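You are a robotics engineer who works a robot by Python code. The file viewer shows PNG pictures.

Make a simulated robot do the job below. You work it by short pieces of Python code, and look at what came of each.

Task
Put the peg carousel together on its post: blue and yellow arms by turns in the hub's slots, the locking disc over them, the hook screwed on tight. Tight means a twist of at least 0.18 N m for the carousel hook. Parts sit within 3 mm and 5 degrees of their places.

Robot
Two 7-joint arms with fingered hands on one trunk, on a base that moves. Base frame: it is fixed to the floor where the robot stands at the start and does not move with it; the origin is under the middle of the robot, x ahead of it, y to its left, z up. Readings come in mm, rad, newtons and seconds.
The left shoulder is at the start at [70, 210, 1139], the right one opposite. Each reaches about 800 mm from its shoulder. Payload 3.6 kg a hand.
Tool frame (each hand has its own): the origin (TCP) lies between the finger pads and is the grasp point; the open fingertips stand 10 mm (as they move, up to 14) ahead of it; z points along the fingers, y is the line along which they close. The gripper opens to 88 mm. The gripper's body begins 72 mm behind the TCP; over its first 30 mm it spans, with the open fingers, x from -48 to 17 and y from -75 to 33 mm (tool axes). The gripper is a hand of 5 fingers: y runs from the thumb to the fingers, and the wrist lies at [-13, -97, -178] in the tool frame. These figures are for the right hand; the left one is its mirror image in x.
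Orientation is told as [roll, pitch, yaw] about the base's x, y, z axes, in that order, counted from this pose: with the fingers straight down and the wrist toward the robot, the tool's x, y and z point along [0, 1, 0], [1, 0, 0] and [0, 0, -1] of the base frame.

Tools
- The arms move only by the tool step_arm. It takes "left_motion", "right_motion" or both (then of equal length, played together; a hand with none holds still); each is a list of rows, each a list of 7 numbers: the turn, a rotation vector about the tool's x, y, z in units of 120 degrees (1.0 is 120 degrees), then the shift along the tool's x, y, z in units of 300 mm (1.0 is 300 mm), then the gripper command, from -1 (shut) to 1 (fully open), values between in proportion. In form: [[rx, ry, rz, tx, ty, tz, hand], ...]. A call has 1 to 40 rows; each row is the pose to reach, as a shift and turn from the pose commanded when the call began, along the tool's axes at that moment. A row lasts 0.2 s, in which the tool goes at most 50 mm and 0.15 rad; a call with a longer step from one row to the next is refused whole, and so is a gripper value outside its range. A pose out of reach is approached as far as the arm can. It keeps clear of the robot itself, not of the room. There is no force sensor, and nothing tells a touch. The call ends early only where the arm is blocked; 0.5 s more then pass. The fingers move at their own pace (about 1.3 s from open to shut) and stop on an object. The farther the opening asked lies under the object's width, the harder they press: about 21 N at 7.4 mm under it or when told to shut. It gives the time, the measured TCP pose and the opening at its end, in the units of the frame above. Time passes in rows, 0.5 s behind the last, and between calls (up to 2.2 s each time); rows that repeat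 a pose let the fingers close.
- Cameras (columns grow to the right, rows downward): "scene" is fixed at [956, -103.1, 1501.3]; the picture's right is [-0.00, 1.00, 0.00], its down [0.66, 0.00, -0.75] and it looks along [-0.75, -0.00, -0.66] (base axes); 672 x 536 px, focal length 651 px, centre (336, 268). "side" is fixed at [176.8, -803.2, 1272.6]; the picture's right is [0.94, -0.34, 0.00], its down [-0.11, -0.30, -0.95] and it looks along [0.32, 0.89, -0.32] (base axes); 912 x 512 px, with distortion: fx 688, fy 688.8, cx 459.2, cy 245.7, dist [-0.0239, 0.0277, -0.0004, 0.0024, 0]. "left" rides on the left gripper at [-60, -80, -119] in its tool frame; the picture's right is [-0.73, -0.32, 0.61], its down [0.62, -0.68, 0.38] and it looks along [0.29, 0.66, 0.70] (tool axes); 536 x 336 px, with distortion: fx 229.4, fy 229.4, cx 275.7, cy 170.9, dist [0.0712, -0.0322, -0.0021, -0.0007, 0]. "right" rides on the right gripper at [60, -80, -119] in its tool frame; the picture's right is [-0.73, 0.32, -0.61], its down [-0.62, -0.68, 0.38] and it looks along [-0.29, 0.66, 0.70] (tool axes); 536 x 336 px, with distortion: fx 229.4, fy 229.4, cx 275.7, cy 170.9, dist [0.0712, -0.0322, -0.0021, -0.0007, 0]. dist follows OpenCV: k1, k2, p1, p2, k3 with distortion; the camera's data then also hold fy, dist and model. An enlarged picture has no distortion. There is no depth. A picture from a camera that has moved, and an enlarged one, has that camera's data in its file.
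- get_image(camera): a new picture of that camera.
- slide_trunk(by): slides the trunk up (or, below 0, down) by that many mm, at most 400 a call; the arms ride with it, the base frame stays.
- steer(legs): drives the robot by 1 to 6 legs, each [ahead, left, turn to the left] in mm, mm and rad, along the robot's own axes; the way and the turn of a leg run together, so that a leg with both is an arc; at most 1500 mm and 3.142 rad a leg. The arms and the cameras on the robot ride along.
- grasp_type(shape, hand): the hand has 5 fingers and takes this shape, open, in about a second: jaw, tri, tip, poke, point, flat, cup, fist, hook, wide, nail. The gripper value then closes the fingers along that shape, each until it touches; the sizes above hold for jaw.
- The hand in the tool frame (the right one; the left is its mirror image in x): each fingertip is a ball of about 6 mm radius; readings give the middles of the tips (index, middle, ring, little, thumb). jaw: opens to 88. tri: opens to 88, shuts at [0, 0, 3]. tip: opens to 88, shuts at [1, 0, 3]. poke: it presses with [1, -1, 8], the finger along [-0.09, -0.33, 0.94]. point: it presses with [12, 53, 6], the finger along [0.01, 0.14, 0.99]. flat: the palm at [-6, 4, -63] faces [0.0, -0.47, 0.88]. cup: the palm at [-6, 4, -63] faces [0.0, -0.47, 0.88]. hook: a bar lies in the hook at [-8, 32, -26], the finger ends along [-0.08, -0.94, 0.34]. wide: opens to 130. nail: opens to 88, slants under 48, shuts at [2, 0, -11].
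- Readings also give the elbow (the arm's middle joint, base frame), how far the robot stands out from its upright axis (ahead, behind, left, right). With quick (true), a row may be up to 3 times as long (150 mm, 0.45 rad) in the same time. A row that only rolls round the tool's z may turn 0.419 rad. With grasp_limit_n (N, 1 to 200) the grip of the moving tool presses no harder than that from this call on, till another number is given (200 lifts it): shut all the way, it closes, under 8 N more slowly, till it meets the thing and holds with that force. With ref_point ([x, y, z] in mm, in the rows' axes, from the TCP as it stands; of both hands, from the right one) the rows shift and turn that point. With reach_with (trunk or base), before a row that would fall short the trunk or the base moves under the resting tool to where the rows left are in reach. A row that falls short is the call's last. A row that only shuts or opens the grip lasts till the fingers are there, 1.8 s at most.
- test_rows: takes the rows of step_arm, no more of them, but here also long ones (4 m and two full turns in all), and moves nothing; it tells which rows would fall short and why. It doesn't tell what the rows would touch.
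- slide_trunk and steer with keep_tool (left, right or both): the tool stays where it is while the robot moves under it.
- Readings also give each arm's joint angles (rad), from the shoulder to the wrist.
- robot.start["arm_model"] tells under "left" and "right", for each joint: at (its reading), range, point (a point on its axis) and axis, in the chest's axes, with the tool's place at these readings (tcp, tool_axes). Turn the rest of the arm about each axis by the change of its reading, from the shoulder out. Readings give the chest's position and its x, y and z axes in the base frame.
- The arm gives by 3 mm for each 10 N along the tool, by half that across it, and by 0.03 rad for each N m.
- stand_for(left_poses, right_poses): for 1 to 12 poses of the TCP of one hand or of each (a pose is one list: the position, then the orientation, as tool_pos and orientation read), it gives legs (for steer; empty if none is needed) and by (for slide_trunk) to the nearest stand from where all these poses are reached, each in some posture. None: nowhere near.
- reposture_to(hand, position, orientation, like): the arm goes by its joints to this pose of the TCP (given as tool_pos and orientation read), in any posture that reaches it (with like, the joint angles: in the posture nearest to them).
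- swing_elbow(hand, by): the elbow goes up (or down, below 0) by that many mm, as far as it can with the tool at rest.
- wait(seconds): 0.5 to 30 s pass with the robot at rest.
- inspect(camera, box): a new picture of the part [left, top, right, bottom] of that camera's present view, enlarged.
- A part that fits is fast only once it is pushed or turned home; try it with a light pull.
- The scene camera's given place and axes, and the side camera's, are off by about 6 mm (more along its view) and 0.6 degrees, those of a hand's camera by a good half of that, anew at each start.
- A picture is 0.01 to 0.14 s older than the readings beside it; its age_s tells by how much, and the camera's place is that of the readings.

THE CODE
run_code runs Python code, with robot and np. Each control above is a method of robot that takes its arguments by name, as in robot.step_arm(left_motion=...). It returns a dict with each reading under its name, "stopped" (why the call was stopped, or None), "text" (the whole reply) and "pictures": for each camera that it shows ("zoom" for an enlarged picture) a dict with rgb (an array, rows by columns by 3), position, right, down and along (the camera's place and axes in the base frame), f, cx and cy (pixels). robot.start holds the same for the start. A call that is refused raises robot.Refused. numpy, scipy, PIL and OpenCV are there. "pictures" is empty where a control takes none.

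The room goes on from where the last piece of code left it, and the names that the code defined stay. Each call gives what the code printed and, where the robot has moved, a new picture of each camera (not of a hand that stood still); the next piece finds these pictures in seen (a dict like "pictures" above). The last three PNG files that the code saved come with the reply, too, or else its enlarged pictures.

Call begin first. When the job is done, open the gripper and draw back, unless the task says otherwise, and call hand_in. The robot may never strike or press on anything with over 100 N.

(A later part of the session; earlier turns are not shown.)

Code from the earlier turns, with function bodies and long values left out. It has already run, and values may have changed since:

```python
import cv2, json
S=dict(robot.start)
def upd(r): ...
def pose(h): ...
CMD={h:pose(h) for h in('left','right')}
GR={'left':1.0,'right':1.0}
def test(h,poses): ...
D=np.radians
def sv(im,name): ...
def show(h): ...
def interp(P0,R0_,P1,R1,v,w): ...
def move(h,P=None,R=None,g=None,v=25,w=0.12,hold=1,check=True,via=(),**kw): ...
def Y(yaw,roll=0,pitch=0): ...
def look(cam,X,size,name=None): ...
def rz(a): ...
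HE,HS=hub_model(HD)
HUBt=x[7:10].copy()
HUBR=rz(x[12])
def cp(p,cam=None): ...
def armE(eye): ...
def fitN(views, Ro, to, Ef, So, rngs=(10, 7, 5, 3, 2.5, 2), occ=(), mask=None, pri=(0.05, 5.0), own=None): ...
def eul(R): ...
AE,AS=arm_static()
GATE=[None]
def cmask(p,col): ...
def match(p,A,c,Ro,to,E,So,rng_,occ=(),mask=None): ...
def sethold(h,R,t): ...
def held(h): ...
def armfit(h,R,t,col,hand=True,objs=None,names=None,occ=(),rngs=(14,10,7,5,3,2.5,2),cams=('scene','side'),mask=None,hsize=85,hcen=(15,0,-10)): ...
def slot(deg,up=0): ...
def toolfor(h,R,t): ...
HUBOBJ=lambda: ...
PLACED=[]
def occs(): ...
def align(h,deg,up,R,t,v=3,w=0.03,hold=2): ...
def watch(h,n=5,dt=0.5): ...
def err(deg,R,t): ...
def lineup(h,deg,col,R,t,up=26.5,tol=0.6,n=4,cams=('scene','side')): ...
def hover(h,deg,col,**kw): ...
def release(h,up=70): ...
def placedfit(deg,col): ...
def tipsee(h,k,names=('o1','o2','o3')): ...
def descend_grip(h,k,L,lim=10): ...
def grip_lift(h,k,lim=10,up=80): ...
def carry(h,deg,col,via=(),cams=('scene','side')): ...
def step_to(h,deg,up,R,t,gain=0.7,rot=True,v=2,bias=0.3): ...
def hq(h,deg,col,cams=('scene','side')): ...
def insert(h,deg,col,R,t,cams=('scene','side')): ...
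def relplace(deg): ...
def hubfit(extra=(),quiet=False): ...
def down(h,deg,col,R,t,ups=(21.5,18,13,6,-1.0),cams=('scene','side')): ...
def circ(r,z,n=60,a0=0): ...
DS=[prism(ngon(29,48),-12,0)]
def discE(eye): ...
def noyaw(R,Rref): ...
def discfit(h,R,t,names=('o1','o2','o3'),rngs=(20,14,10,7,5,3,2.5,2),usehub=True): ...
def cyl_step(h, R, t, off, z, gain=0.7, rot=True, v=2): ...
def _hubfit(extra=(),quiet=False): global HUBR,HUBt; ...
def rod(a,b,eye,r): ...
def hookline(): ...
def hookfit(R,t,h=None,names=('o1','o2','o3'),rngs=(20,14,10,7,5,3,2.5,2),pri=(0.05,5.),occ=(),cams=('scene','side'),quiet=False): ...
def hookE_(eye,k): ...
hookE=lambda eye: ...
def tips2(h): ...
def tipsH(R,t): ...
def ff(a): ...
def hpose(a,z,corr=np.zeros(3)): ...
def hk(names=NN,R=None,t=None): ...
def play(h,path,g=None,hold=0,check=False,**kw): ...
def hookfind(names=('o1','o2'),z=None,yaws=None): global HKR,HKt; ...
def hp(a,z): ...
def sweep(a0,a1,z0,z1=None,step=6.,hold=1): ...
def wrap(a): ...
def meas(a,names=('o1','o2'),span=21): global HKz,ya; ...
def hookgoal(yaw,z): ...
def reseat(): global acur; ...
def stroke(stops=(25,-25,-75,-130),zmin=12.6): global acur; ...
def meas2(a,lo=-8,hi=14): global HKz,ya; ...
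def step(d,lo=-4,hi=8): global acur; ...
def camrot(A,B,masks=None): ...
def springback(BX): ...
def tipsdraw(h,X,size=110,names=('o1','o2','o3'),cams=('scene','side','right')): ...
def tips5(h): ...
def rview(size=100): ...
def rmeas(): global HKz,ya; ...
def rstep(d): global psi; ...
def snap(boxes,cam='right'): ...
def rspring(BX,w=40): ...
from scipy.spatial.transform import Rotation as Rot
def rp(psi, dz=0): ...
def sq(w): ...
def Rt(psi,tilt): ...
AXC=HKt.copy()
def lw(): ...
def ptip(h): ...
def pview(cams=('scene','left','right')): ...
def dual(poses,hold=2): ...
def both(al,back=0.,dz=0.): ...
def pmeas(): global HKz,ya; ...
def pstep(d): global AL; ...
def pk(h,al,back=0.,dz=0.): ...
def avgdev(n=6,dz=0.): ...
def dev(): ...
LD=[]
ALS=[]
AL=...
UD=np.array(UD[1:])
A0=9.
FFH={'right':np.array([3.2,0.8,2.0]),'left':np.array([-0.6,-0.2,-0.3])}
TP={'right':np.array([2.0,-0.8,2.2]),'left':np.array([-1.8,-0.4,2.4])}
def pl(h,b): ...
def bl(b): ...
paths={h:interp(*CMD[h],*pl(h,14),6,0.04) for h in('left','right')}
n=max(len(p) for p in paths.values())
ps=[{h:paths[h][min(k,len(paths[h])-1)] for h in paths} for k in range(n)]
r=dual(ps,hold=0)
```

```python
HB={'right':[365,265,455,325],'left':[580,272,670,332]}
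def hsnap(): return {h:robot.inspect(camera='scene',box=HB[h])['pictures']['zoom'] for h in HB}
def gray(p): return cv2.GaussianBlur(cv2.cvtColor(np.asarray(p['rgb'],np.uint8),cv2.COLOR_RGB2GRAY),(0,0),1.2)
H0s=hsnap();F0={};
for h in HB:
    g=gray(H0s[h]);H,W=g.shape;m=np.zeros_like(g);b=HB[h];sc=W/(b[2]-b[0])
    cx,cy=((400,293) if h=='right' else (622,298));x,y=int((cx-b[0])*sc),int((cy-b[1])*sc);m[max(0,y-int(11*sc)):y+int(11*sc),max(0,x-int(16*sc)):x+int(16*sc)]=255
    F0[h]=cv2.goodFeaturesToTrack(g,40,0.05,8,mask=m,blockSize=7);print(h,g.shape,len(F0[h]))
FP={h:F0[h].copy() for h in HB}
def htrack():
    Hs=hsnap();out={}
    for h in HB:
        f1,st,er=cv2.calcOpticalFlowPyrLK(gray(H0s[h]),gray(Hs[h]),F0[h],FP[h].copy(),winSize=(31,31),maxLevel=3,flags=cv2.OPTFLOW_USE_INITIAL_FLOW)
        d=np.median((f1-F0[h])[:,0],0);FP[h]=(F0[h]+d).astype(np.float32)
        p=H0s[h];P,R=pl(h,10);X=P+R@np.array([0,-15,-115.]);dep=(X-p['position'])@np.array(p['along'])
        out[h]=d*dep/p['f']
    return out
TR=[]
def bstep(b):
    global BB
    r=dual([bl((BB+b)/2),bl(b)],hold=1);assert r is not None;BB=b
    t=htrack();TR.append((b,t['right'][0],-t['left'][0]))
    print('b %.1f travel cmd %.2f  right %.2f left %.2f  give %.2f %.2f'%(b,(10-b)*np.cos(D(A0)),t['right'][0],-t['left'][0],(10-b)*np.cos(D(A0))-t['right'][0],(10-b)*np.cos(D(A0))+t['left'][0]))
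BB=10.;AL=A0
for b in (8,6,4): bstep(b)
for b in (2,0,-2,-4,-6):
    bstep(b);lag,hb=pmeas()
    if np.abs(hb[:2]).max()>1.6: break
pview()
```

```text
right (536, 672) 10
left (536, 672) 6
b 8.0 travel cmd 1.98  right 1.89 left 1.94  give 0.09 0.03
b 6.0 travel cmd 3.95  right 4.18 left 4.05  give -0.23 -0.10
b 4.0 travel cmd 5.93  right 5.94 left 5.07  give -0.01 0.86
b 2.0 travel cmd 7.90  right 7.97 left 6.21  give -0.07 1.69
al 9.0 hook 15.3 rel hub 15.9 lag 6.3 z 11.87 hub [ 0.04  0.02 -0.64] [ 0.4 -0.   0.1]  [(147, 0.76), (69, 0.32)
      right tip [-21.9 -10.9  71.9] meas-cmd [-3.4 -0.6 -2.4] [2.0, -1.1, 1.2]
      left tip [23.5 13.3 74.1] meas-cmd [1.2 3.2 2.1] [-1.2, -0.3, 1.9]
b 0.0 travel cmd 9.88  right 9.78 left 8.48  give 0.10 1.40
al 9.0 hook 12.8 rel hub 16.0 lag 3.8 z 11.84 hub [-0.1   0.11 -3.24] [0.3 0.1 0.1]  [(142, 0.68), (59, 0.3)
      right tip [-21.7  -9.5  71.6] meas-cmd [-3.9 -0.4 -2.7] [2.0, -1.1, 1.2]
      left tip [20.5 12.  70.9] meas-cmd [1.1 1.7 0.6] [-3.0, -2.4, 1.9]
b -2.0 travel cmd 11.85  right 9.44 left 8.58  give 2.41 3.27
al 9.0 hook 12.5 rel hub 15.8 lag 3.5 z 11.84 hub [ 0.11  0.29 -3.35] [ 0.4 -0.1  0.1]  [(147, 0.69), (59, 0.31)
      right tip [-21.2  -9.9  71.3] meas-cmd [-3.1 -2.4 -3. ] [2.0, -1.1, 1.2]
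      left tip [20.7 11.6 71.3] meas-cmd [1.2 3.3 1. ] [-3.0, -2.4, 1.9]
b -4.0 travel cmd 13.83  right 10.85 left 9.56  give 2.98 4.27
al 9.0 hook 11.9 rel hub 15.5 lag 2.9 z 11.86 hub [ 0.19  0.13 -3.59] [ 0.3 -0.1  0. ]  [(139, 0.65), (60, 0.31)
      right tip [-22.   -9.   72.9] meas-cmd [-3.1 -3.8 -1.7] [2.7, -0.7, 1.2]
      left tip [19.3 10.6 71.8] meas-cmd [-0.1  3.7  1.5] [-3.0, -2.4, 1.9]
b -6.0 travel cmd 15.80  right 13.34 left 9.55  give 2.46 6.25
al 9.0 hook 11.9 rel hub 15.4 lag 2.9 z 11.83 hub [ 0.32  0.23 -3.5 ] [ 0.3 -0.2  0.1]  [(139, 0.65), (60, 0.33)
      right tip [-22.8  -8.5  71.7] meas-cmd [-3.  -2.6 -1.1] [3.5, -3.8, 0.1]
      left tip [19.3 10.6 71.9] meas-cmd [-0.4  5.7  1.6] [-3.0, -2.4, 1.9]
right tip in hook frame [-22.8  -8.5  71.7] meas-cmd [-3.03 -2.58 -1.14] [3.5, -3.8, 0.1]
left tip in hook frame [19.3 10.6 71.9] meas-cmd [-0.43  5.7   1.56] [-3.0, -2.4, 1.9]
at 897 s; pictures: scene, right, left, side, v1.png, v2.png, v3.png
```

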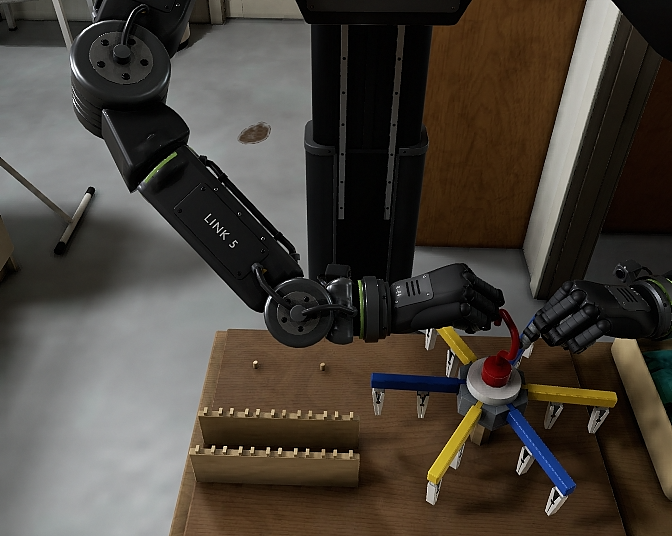

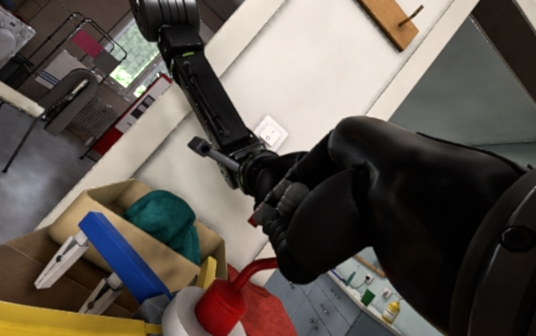

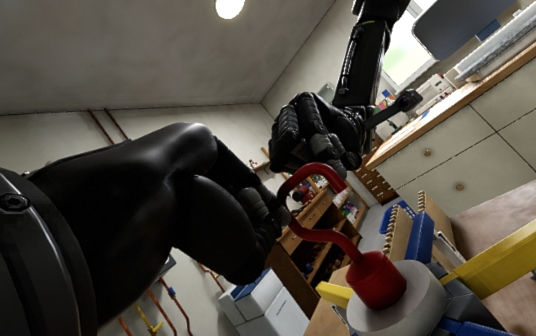

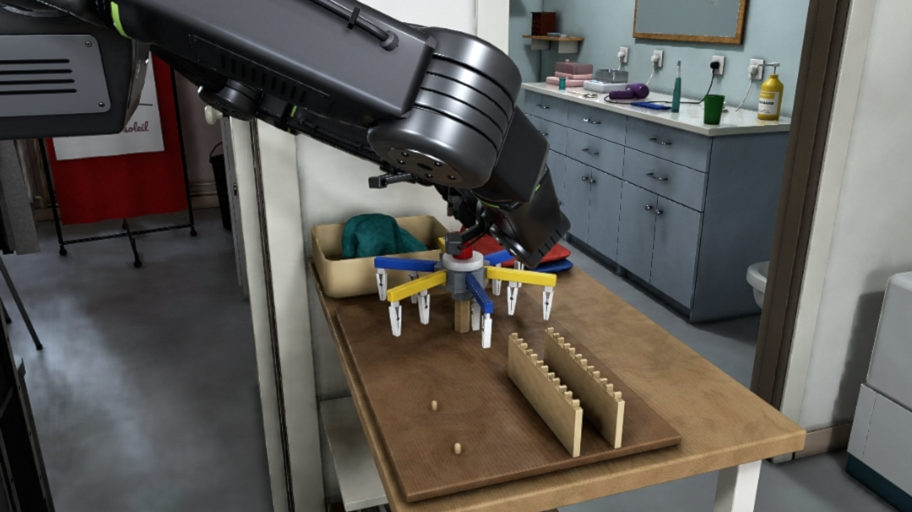

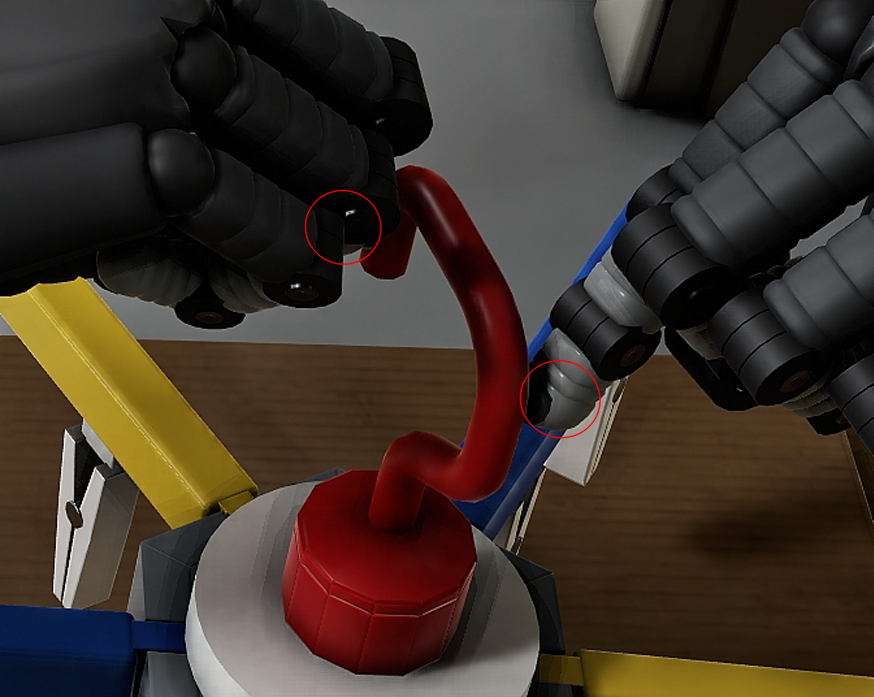

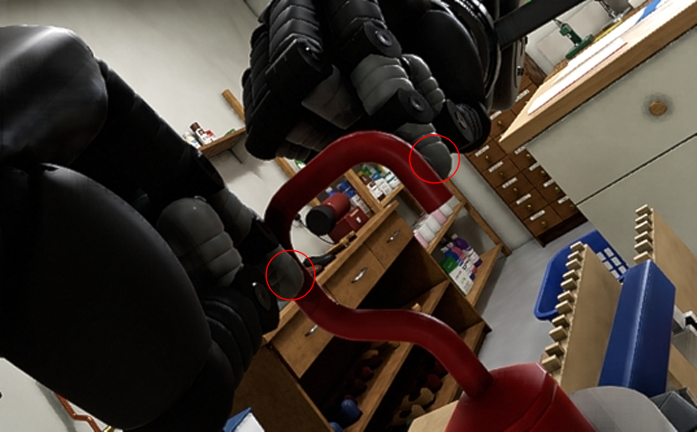

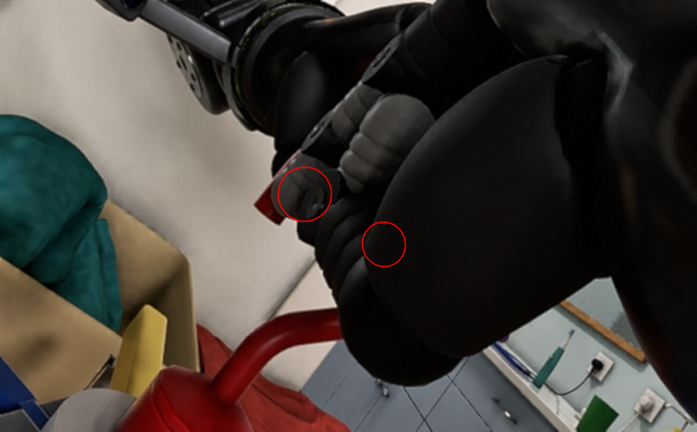

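```python
for b in (-7.5,-9,-10.5):
    bstep(b);lag,hb=pmeas()
    if np.abs(hb[:2]).max()>1.4 or min(S['right_fingertips'][0][1],S['left_fingertips'][0][1])<-6.5: break
pview()
for b in (-7,-4,-1,2,6,10): 
    if b>BB: bstep(b)
pmeas()
```

```text
b -7.5 travel cmd 17.28  right 16.13 left 10.95  give 1.15 6.34
al 9.0 hook 7.6 rel hub 10.8 lag -1.4 z 11.87 hub [ 0.43  0.36 -3.24] [ 0.4 -0.3  0.1]  [(138, 0.68), (58, 0.31)
      right tip [-22.4  -9.   69.4] meas-cmd [-3.6 -1.1 -0.7] [3.3, -7.1, 0.2]
      left tip [19.8 11.3 72.1] meas-cmd [0.7 6.7 1.8] [-3.0, -2.4, 1.9]
right tip in hook frame [-22.4  -9.   69.4] meas-cmd [-3.59 -1.06 -0.74] [3.3, -7.1, 0.2]
left tip in hook frame [19.8 11.3 72.1] meas-cmd [0.73 6.68 1.76] [-3.0, -2.4, 1.9]
b -7.0 travel cmd 16.79  right 15.73 left 11.32  give 1.06 5.47
b -4.0 travel cmd 13.83  right 11.18 left 10.91  give 2.65 2.92
b -1.0 travel cmd 10.86  right 8.77 left 9.48  give 2.10 1.39
b 2.0 travel cmd 7.90  right 7.61 left 7.33  give 0.29 0.57
b 6.0 travel cmd 3.95  right 3.69 left 3.21  give 0.26 0.74
b 10.0 travel cmd 0.00  right -0.49 left -0.27  give 0.49 0.27
al 9.0 hook 1.2 rel hub 4.2 lag -7.8 z 11.95 hub [ 0.01  0.   -2.95] [ 2.4 -0.5  0. ]  [(149, 0.71), (56, 0.25)
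      right tip [-16.1 -19.9  71.4] meas-cmd [-2.6  1.1 -3.9] [1.3, 1.0, 2.4]
      left tip [18.1 23.7 70.7] meas-cmd [ 1.8  0.4 -0. ] [-2.1, -1.5, 2.5]
at 905 s; pictures: scene, right, left, side, v3.png, o1.png, o2.png
```

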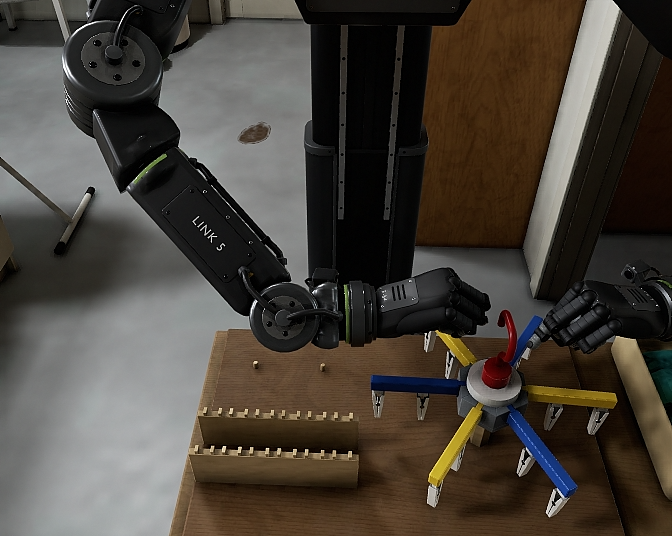

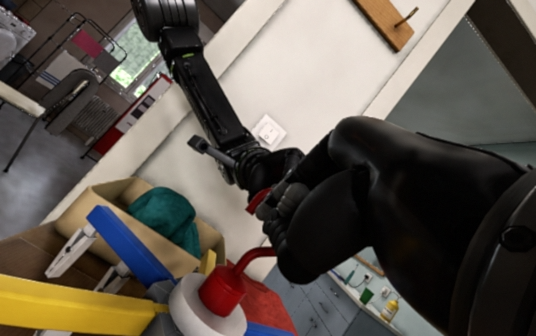

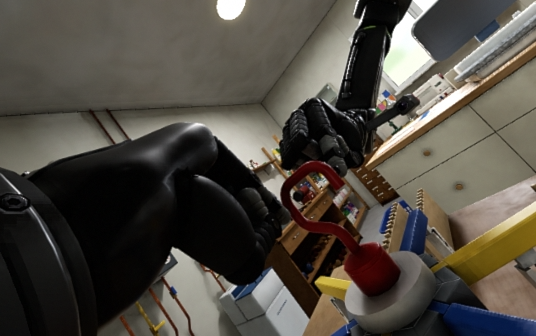

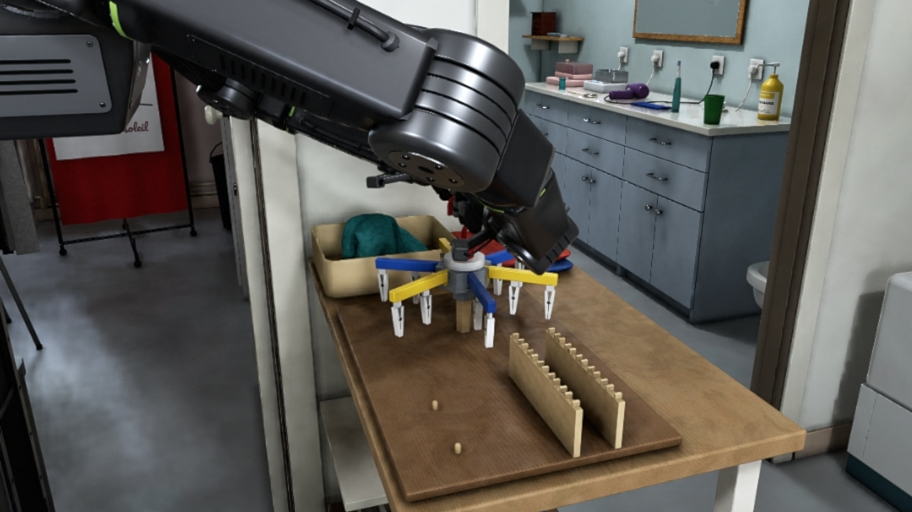

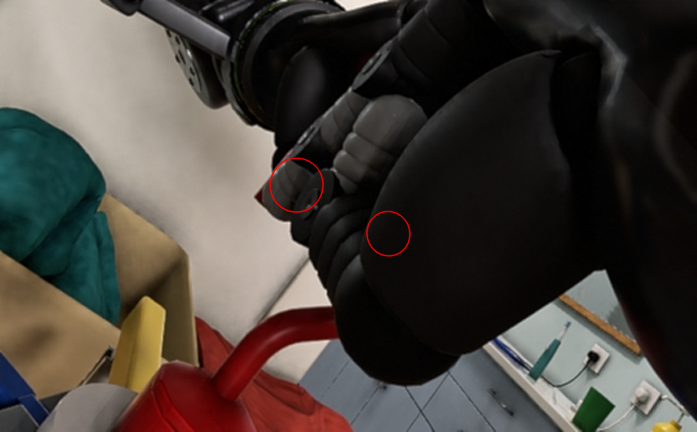

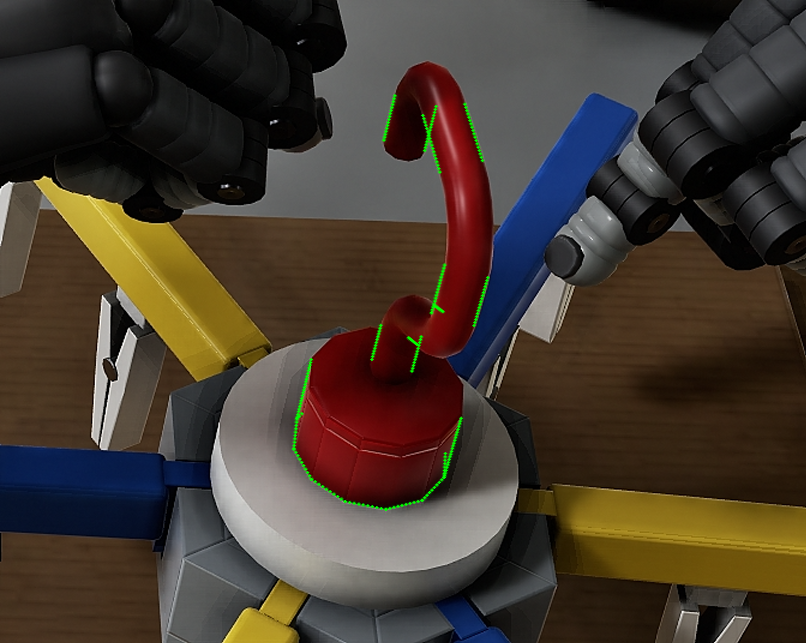

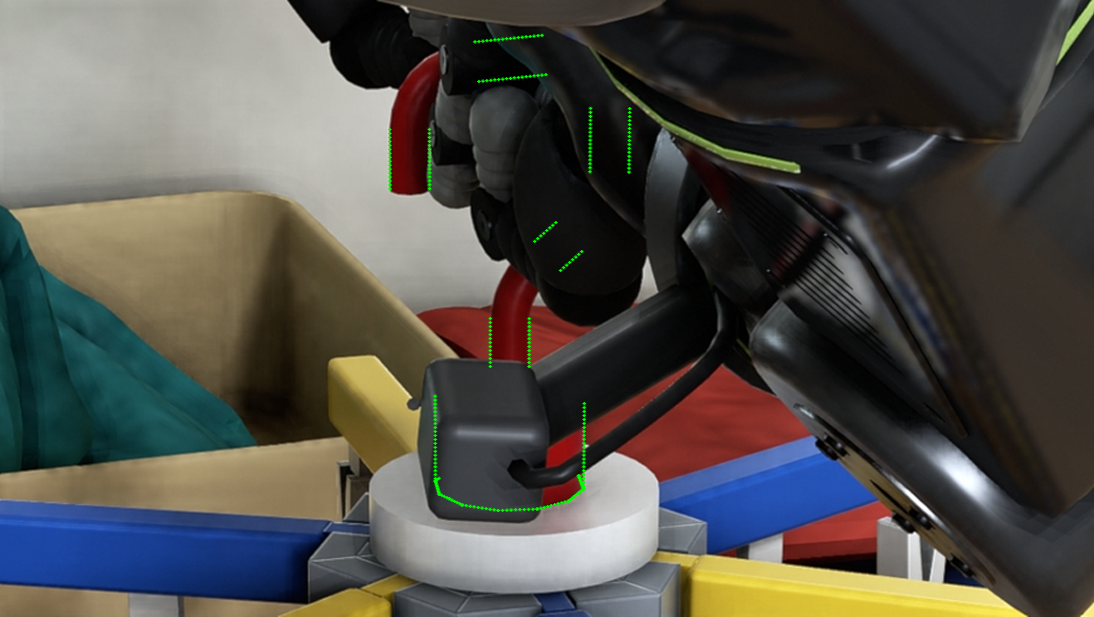

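```python
P,R=pl('right',25);move('right',P,R,v=8,hold=0)
move('right',P+[0,-20,70],Rt(85,40),v=15,w=0.08,hold=0)
move('right',[540,-200,1170],Rt(40,10),v=25,w=0.1,hold=0)
move('right',[600,-330,1190],Y(15),v=25,w=0.1,hold=0)
P,R=pl('left',18);move('left',P,R,v=8,hold=0);lw()
move('left',P+[0,0,50],Rt(-65,42),v=12,w=0.06,hold=0);lw()
path=interp(*CMD['left'],np.array([530,130,1135.]),Y(10),10,0.06)
for i in range(0,len(path),4):
    r=play('left',path[i:i+4],hold=0,check=True)
    if r is None or lw()>515: break
show('left');show('right')
```

```text
NOT MOVED: right hand would fall short: row 8, 9, 10 (row 8: joint 3 at its end (1 is at the shoulder); short by 11.0 mm and 0.035 rad; another posture of the arm reaches the last pose; with reach_with the robot looks for a place from which the rows are in reach)
right fingertips at the last pose, as now bent (base frame): [[538.0, -197.0, 1167.0], [536.0, -212.0, 1208.0], [541.0, -224.0, 1214.0], [547.0, -234.0, 1219.0], [529.0, -201.0, 1203.0]]
NOT MOVED: right hand would fall short: row 12, 13, 14, 15, 16 (row 12: joint 3, 7 at its end (1 is at the shoulder); short by 22.0 mm and 0.087 rad; another posture of the arm reaches the last pose; with reach_with the robot looks for a place from which the rows are in reach)
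right fingertips at the last pose, as now bent (base frame): [[599.0, -327.0, 1187.0], [598.0, -338.0, 1230.0], [599.0, -351.0, 1236.0], [601.0, -362.0, 1242.0], [596.0, -325.0, 1225.0]]
left reach y 446 elbow [222.4, 379.0, 1159.6]
left reach y 489 elbow [203.5, 417.2, 1217.4]
left reach y 500 elbow [203.1, 431.9, 1247.9]
left reach y 504 elbow [226.6, 431.2, 1315.8]
left reach y 491 elbow [244.1, 413.8, 1371.0]
left reach y 473 elbow [257.9, 397.9, 1398.1]
left reach y 457 elbow [270.4, 382.7, 1411.9]
left reach y 440 elbow [282.9, 367.4, 1411.3]
left reach y 435 elbow [290.4, 362.7, 1419.6]
left pos [ 528.5  130.3 1136.5] rpy [ 0.11 -0.23  9.91] w 0.0 q [ 2.04  0.77 -2.17  2.06  1.04 -1.12  1.61] elb [290.4, 362.7, 1419.6] | cmd [ 530.  130. 1135.] [-0. -0. 10.]
right pos [ 493.4   12.  1076.8] rpy [ -0.11 -39.99  85.31] w 0.0 q [ 1.47  0.55 -1.99  1.6   0.39  0.44  0.93] elb [343.4, -392.1, 1284.8] | cmd [ 494.78   12.56 1079.04] [  0. -40.  85.]
at 919 s; pictures: scene, right, left, side
```

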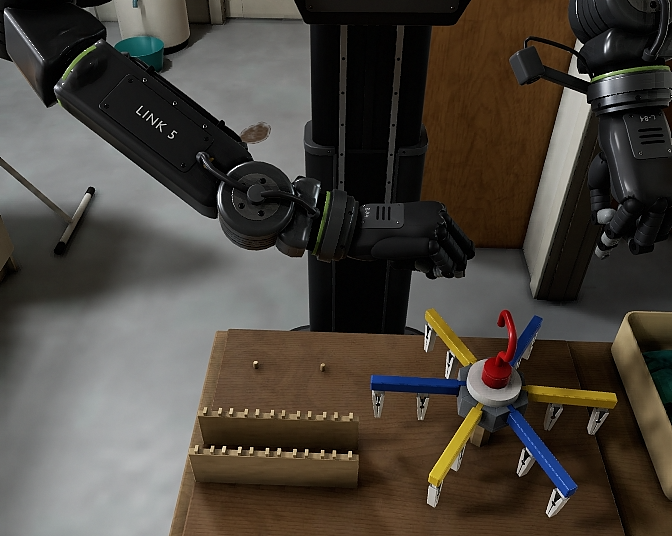

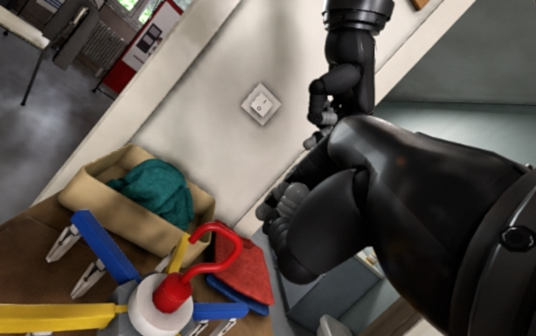

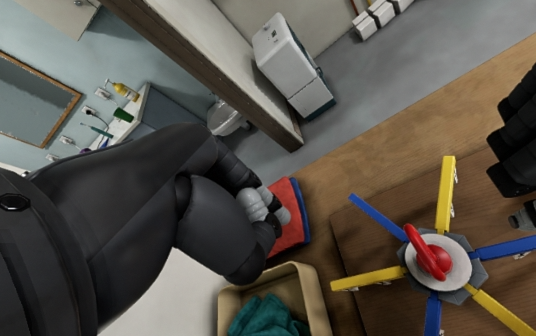

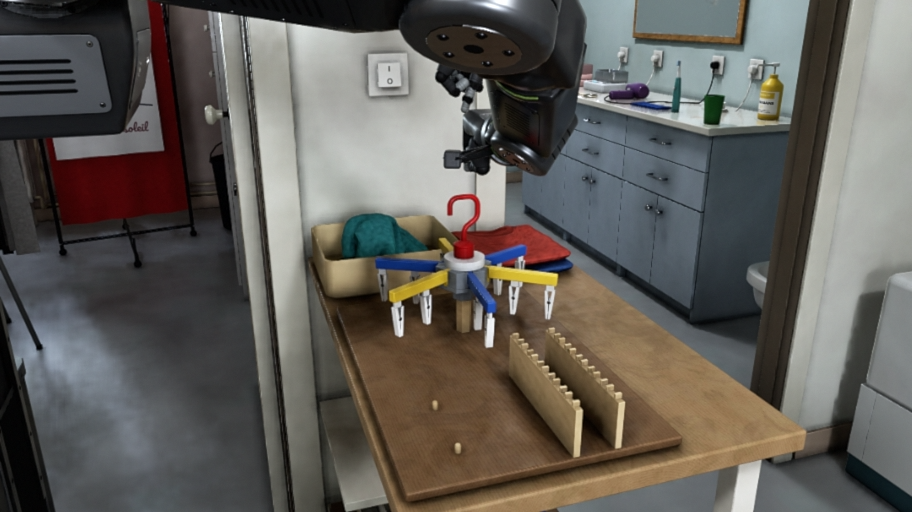

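```python
cands={'a':[([490,-30,1120],Rt(80,15)),([520,-100,1150],Rt(60,0)),([560,-220,1170],Y(30))],
'b':[([490,-30,1120],Rt(70,30)),([520,-120,1130],Rt(45,30)),([560,-220,1150],Rt(20,20))],
'c':[([500,-60,1110],Rt(85,30)),([520,-120,1130],Rt(80,20))]}
for k,c in cands.items():
    t=test('right',c);print(k,t[:150])
    if 'would fall short' not in t:
        for P,R in c:
            r=move('right',P,R,v=20,w=0.08,hold=0)
            if r is None: break
        break
show('right');lw()
hubfit();print(hookfind(yaws=np.arange(-10,12,2)))
```

```text
a right hand would fall short: row 3 (row 3: joint 3, 7 at its end (1 is at the shoulder); short by 74.0 mm and 0.314 rad; another posture of the arm re
b every row is in reach
right fingertips at the last pose, as now bent (base frame): [[559.0, -217.0, 1147.0], [546.0, -233.0, 1186.0], [546.0, -247.0, 
right pos [ 559.3 -222.2 1148.6] rpy [ -0.29 -19.94  20.34] w 0.0 q [ 1.65  1.07 -1.79  2.09  0.65 -0.74  1.11] elb [240.8, -514.5, 1329.2] | cmd [ 560. -220. 1150.] [ -0. -20.  20.]
left reach y 434 elbow [290.4, 362.7, 1419.6]
hub [ 2.44 -0.49  0.1 ] [ 0.07  0.06 -2.93] [(378, 0.91), (330, 0.8)]
hook yaw 1.2 nut in hub [-0.09  0.15 11.81] tilt [-0.11  0.03] [(145, 0.71), (155, 0.73)]
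(np.float64(1.2152780003476378), np.float64(11.81073508263694))
at 924 s; pictures: scene, right, side, o1.png, o2.png
```

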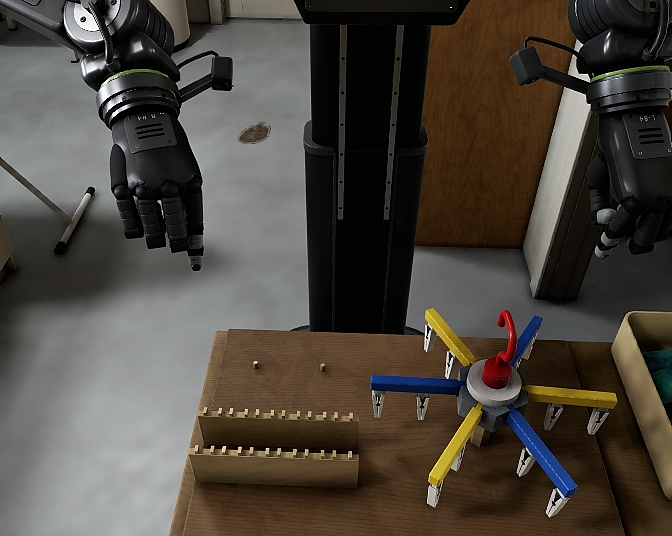

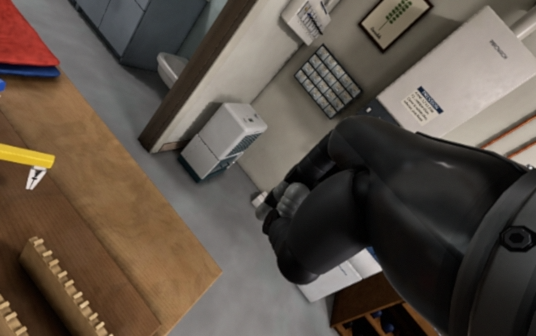

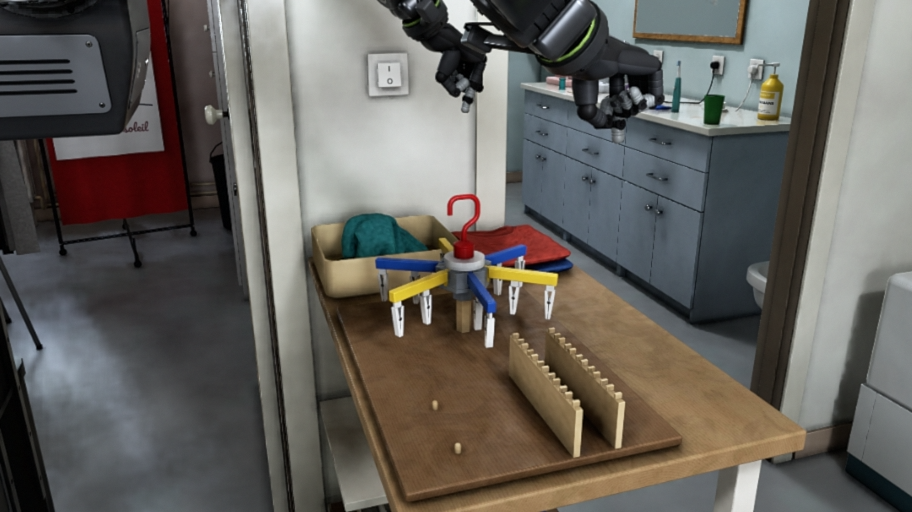

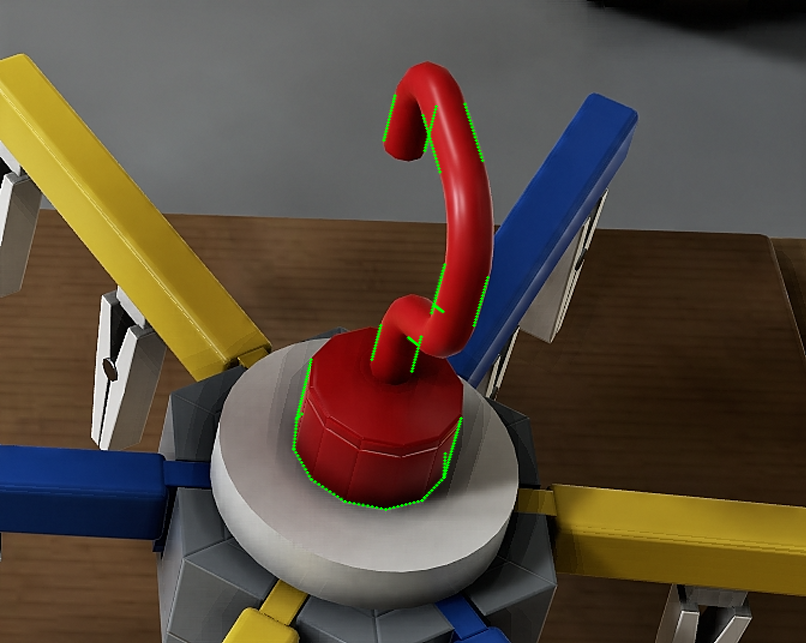

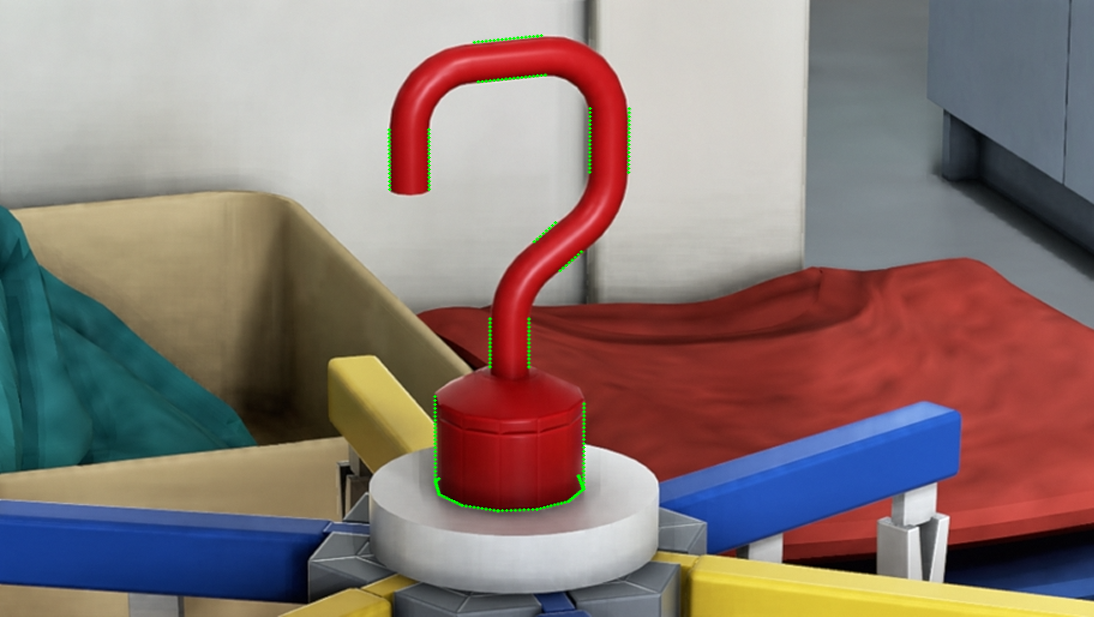

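```python
for h in('left','right'):
    upd(robot.grasp_type(shape='jaw',hand=h));GR[h]=1.
move('left',[540,150,1170],Y(10),v=12,hold=1,g=1.);lw()
upd(robot.wait(seconds=3))
for deg,col in((-152,'y'),(-92,'b'),(-32,'y'),(28,'b'),(88,'y'),(148,'b')): placedfit(deg,col)
try: discfit('left',HUBR,HUBt+HUBR@[0,0,12.],names=(None,None,None),rngs=(5,3,2.5,2))
except Exception as e: print(e)
print(hookfind(names=(None,None),yaws=np.arange(-10,12,2)))
print(S['left_gripper_width'],S['right_gripper_width'])
for c_,n in(('scene','v1'),('side','v2')): sv(look(c_,HUBt+[0,0,-15],340)['rgb'].astype(np.uint8),n)
```

```text
left reach y 447 elbow [272.8, 375.9, 1426.0]
Traceback (most recent call last):
  File "code64", line 8, in _hubfit
    R,t,q=fitN(vs,HUBR,HUBt,lambda e:HE,HS,rngs=(8,5,3,2.5,2),occ=[(a,b,AS) for a,b in PLACED]+[(HUBR,HUBt+HUBR@[0,0,12.2],DS)]+list(extra),pri=(1.0,60.))
          ~~~~^^^^^^^^^^^^^^^^^^^^^^^^^^^^^^^^^^^^^^^^^^^^^^^^^^^^^^^^^^^^^^^^^^^^^^^^^^^^^^^^^^^^^^^^^^^^^^^^^^^^^^^^^^^^^^^^^^^^^^^^^^^^^^^^^^^^^^^^^^^^
  File "code19", line 39, in fitN
    ms=[match(p,A,c+sh[i],Ro,to,Ef(Ro.T@(c-to)),So,rg,occ,mask) for i,(p,(A,c)) in enumerate(zip(views,cs))]
        ~~~~~^^^^^^^^^^^^^^^^^^^^^^^^^^^^^^^^^^^^^^^^^^^^^^^^^^
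  File "code26", line 11, in match
    m=_match(p,A,c,Ro,to,E,So,rng_,occ,mask)
  File "code12", line 67, in match
    for (R2,t2,S2) in occ: v&=visible((Xw-t2)@R2,R2.T@(c-t2),S2,eps=-0.3)
        ^^^^^^^^^^
ValueError: not enough values to unpack (expected 3, got 2)
at 931 s; pictures: scene, right, left, side, 2425_zoom.png, 2426_zoom.png
```

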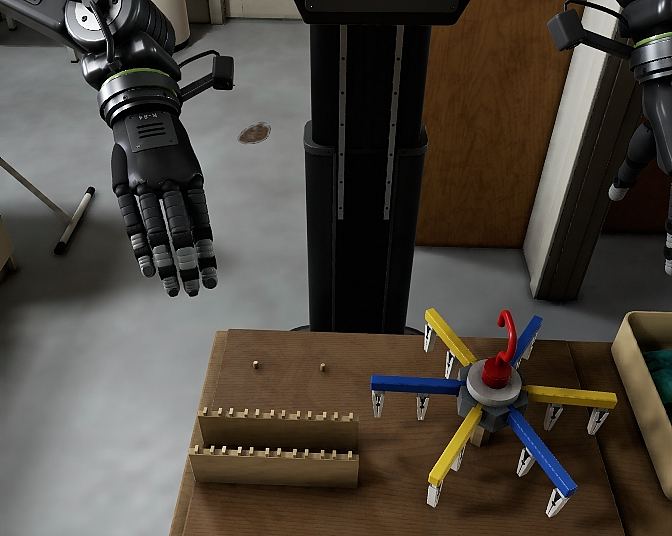

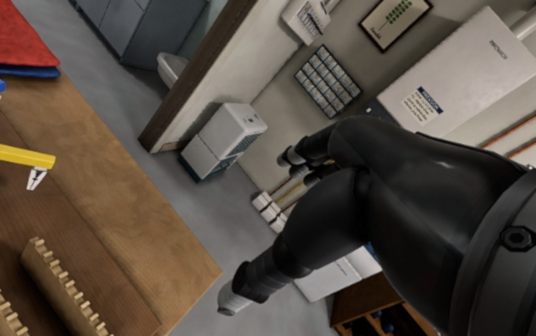

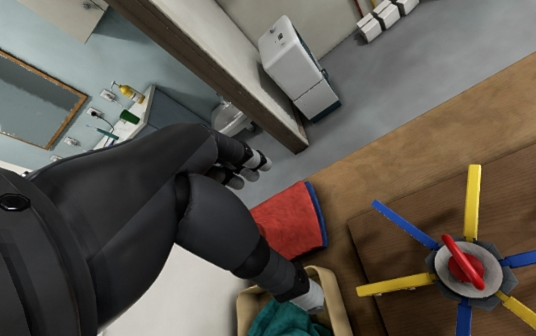

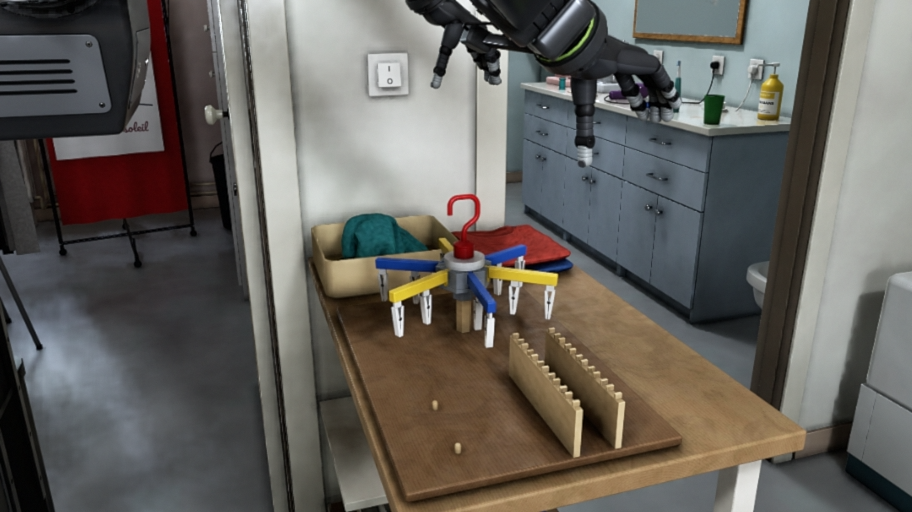

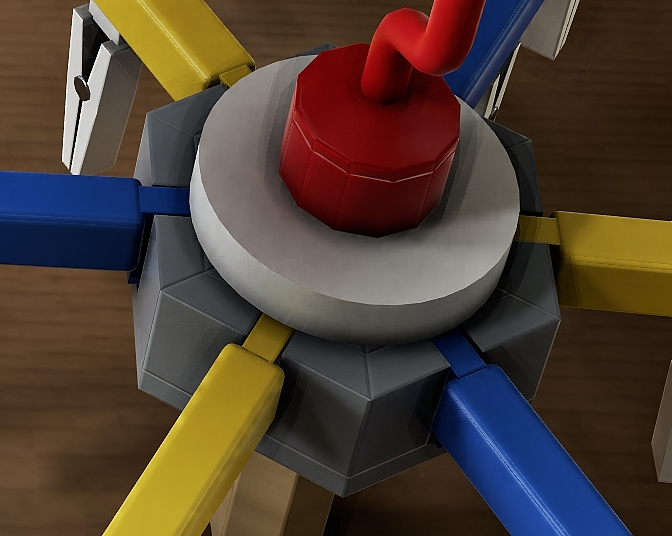

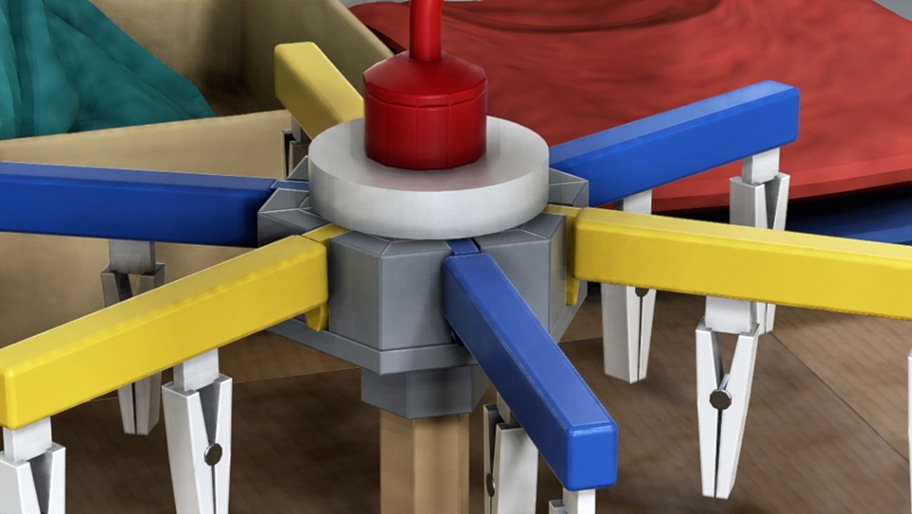

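```python
hubfit()
def placedfit2(deg,col):
    R,t=slot(deg,-0.4);R=R@Rot.from_euler('y',D(1.5)).as_matrix()
    vs=[cp(look(c_,t+R@[50,0,-8],130 if c_=='scene' else 100)) for c_ in('scene','side')];GATE[0]=col
    try: R2,t2,q=fitN(vs,R,t,armE,AS,occ=[(HUBR,HUBt,HS),(HUBR,HUBt+HUBR@[0,0,12.2],DS)]+[(a,b,AS) for a,b in PLACED if np.linalg.norm(b-t)>5],rngs=(12,8,5,3,2.5,2),pri=(1.,10.))
    finally: GATE[0]=None
    Rs,ts=slot(deg);print('arm',deg,col,(Rs.T@(t2-ts)).round(1),eul(Rs.T@R2),q['q'])
for deg,col in((-152,'y'),(-92,'b'),(-32,'y'),(28,'b'),(88,'y'),(148,'b')): placedfit2(deg,col)
try: discfit('left',HUBR,HUBt+HUBR@[0,0,12.],names=(None,None,None),rngs=(5,3,2.5,2))
except Exception as e: print(e)
print(hookfind(names=(None,None),yaws=np.arange(-10,12,2)))
print(S['left_gripper_width'],S['right_gripper_width'])
for c_,n in(('scene','v1'),('side','v2')): sv(look(c_,HUBt+[0,0,-15],340)['rgb'].astype(np.uint8),n)
```

```text
hub [ 2.46 -0.49  0.12] [ 0.01  0.06 -2.92] [(371, 0.9), (329, 0.8)]
arm -152 y [ 0.4 -0.1  0.2] [ 0.19  2.46 -0.47] [(91, 0.99), (114, 0.59)]
arm -92 b [ 0.6 -0.3 -0.4] [-0.41  1.67 -0.06] [(117, 0.97), (105, 0.81)]
arm -32 y [ 0.5 -0.2 -0.2] [ 0.21  1.85 -0.19] [(111, 1.0), (120, 0.68)]
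arm 28 b [ 0.5 -0.3 -0. ] [-2.11  1.88 -0.06] [(122, 0.97), (86, 0.71)]
arm 88 y [ 0.7  0.  -0.4] [-1.63  1.89 -0.16] [(117, 1.0), (64, 0.78)]
arm 148 b [ 0.5 -0.4 -0.7] [ 0.32  1.96 -0.21] [(76, 0.73), (103, 0.98)]
disc [507.11  70.15 933.14] [-0.09 -0.07 25.17] [(220, 0.79), (216, 0.78), (218, 0.89)] sh [ 0.29 -0.85 -0.77] | in hub: bottom [ 0.43 -0.67 -0.18] axis [-0.11  0.13]
hook yaw 1.2 nut in hub [-0.07  0.14 11.77] tilt [-0.16 -0.02] [(137, 0.68), (154, 0.73)]
(np.float64(1.2074651801715057), np.float64(11.76536900217555))
87.1 87.6
at 931 s; pictures: v1.png, v2.png
```

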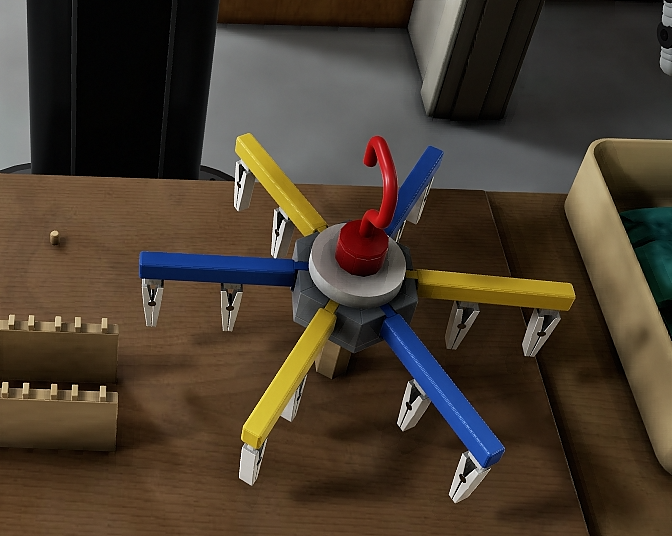

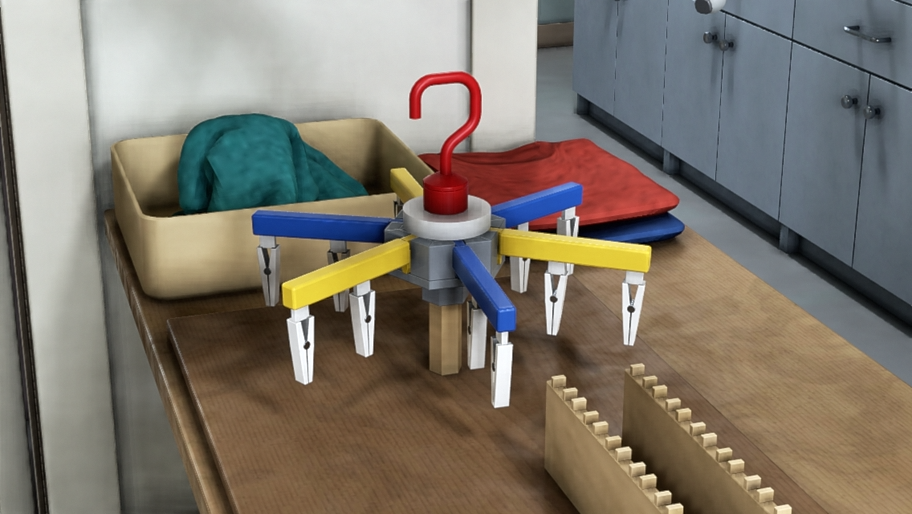

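Request:
hand_in()

```text
Handed in.
```

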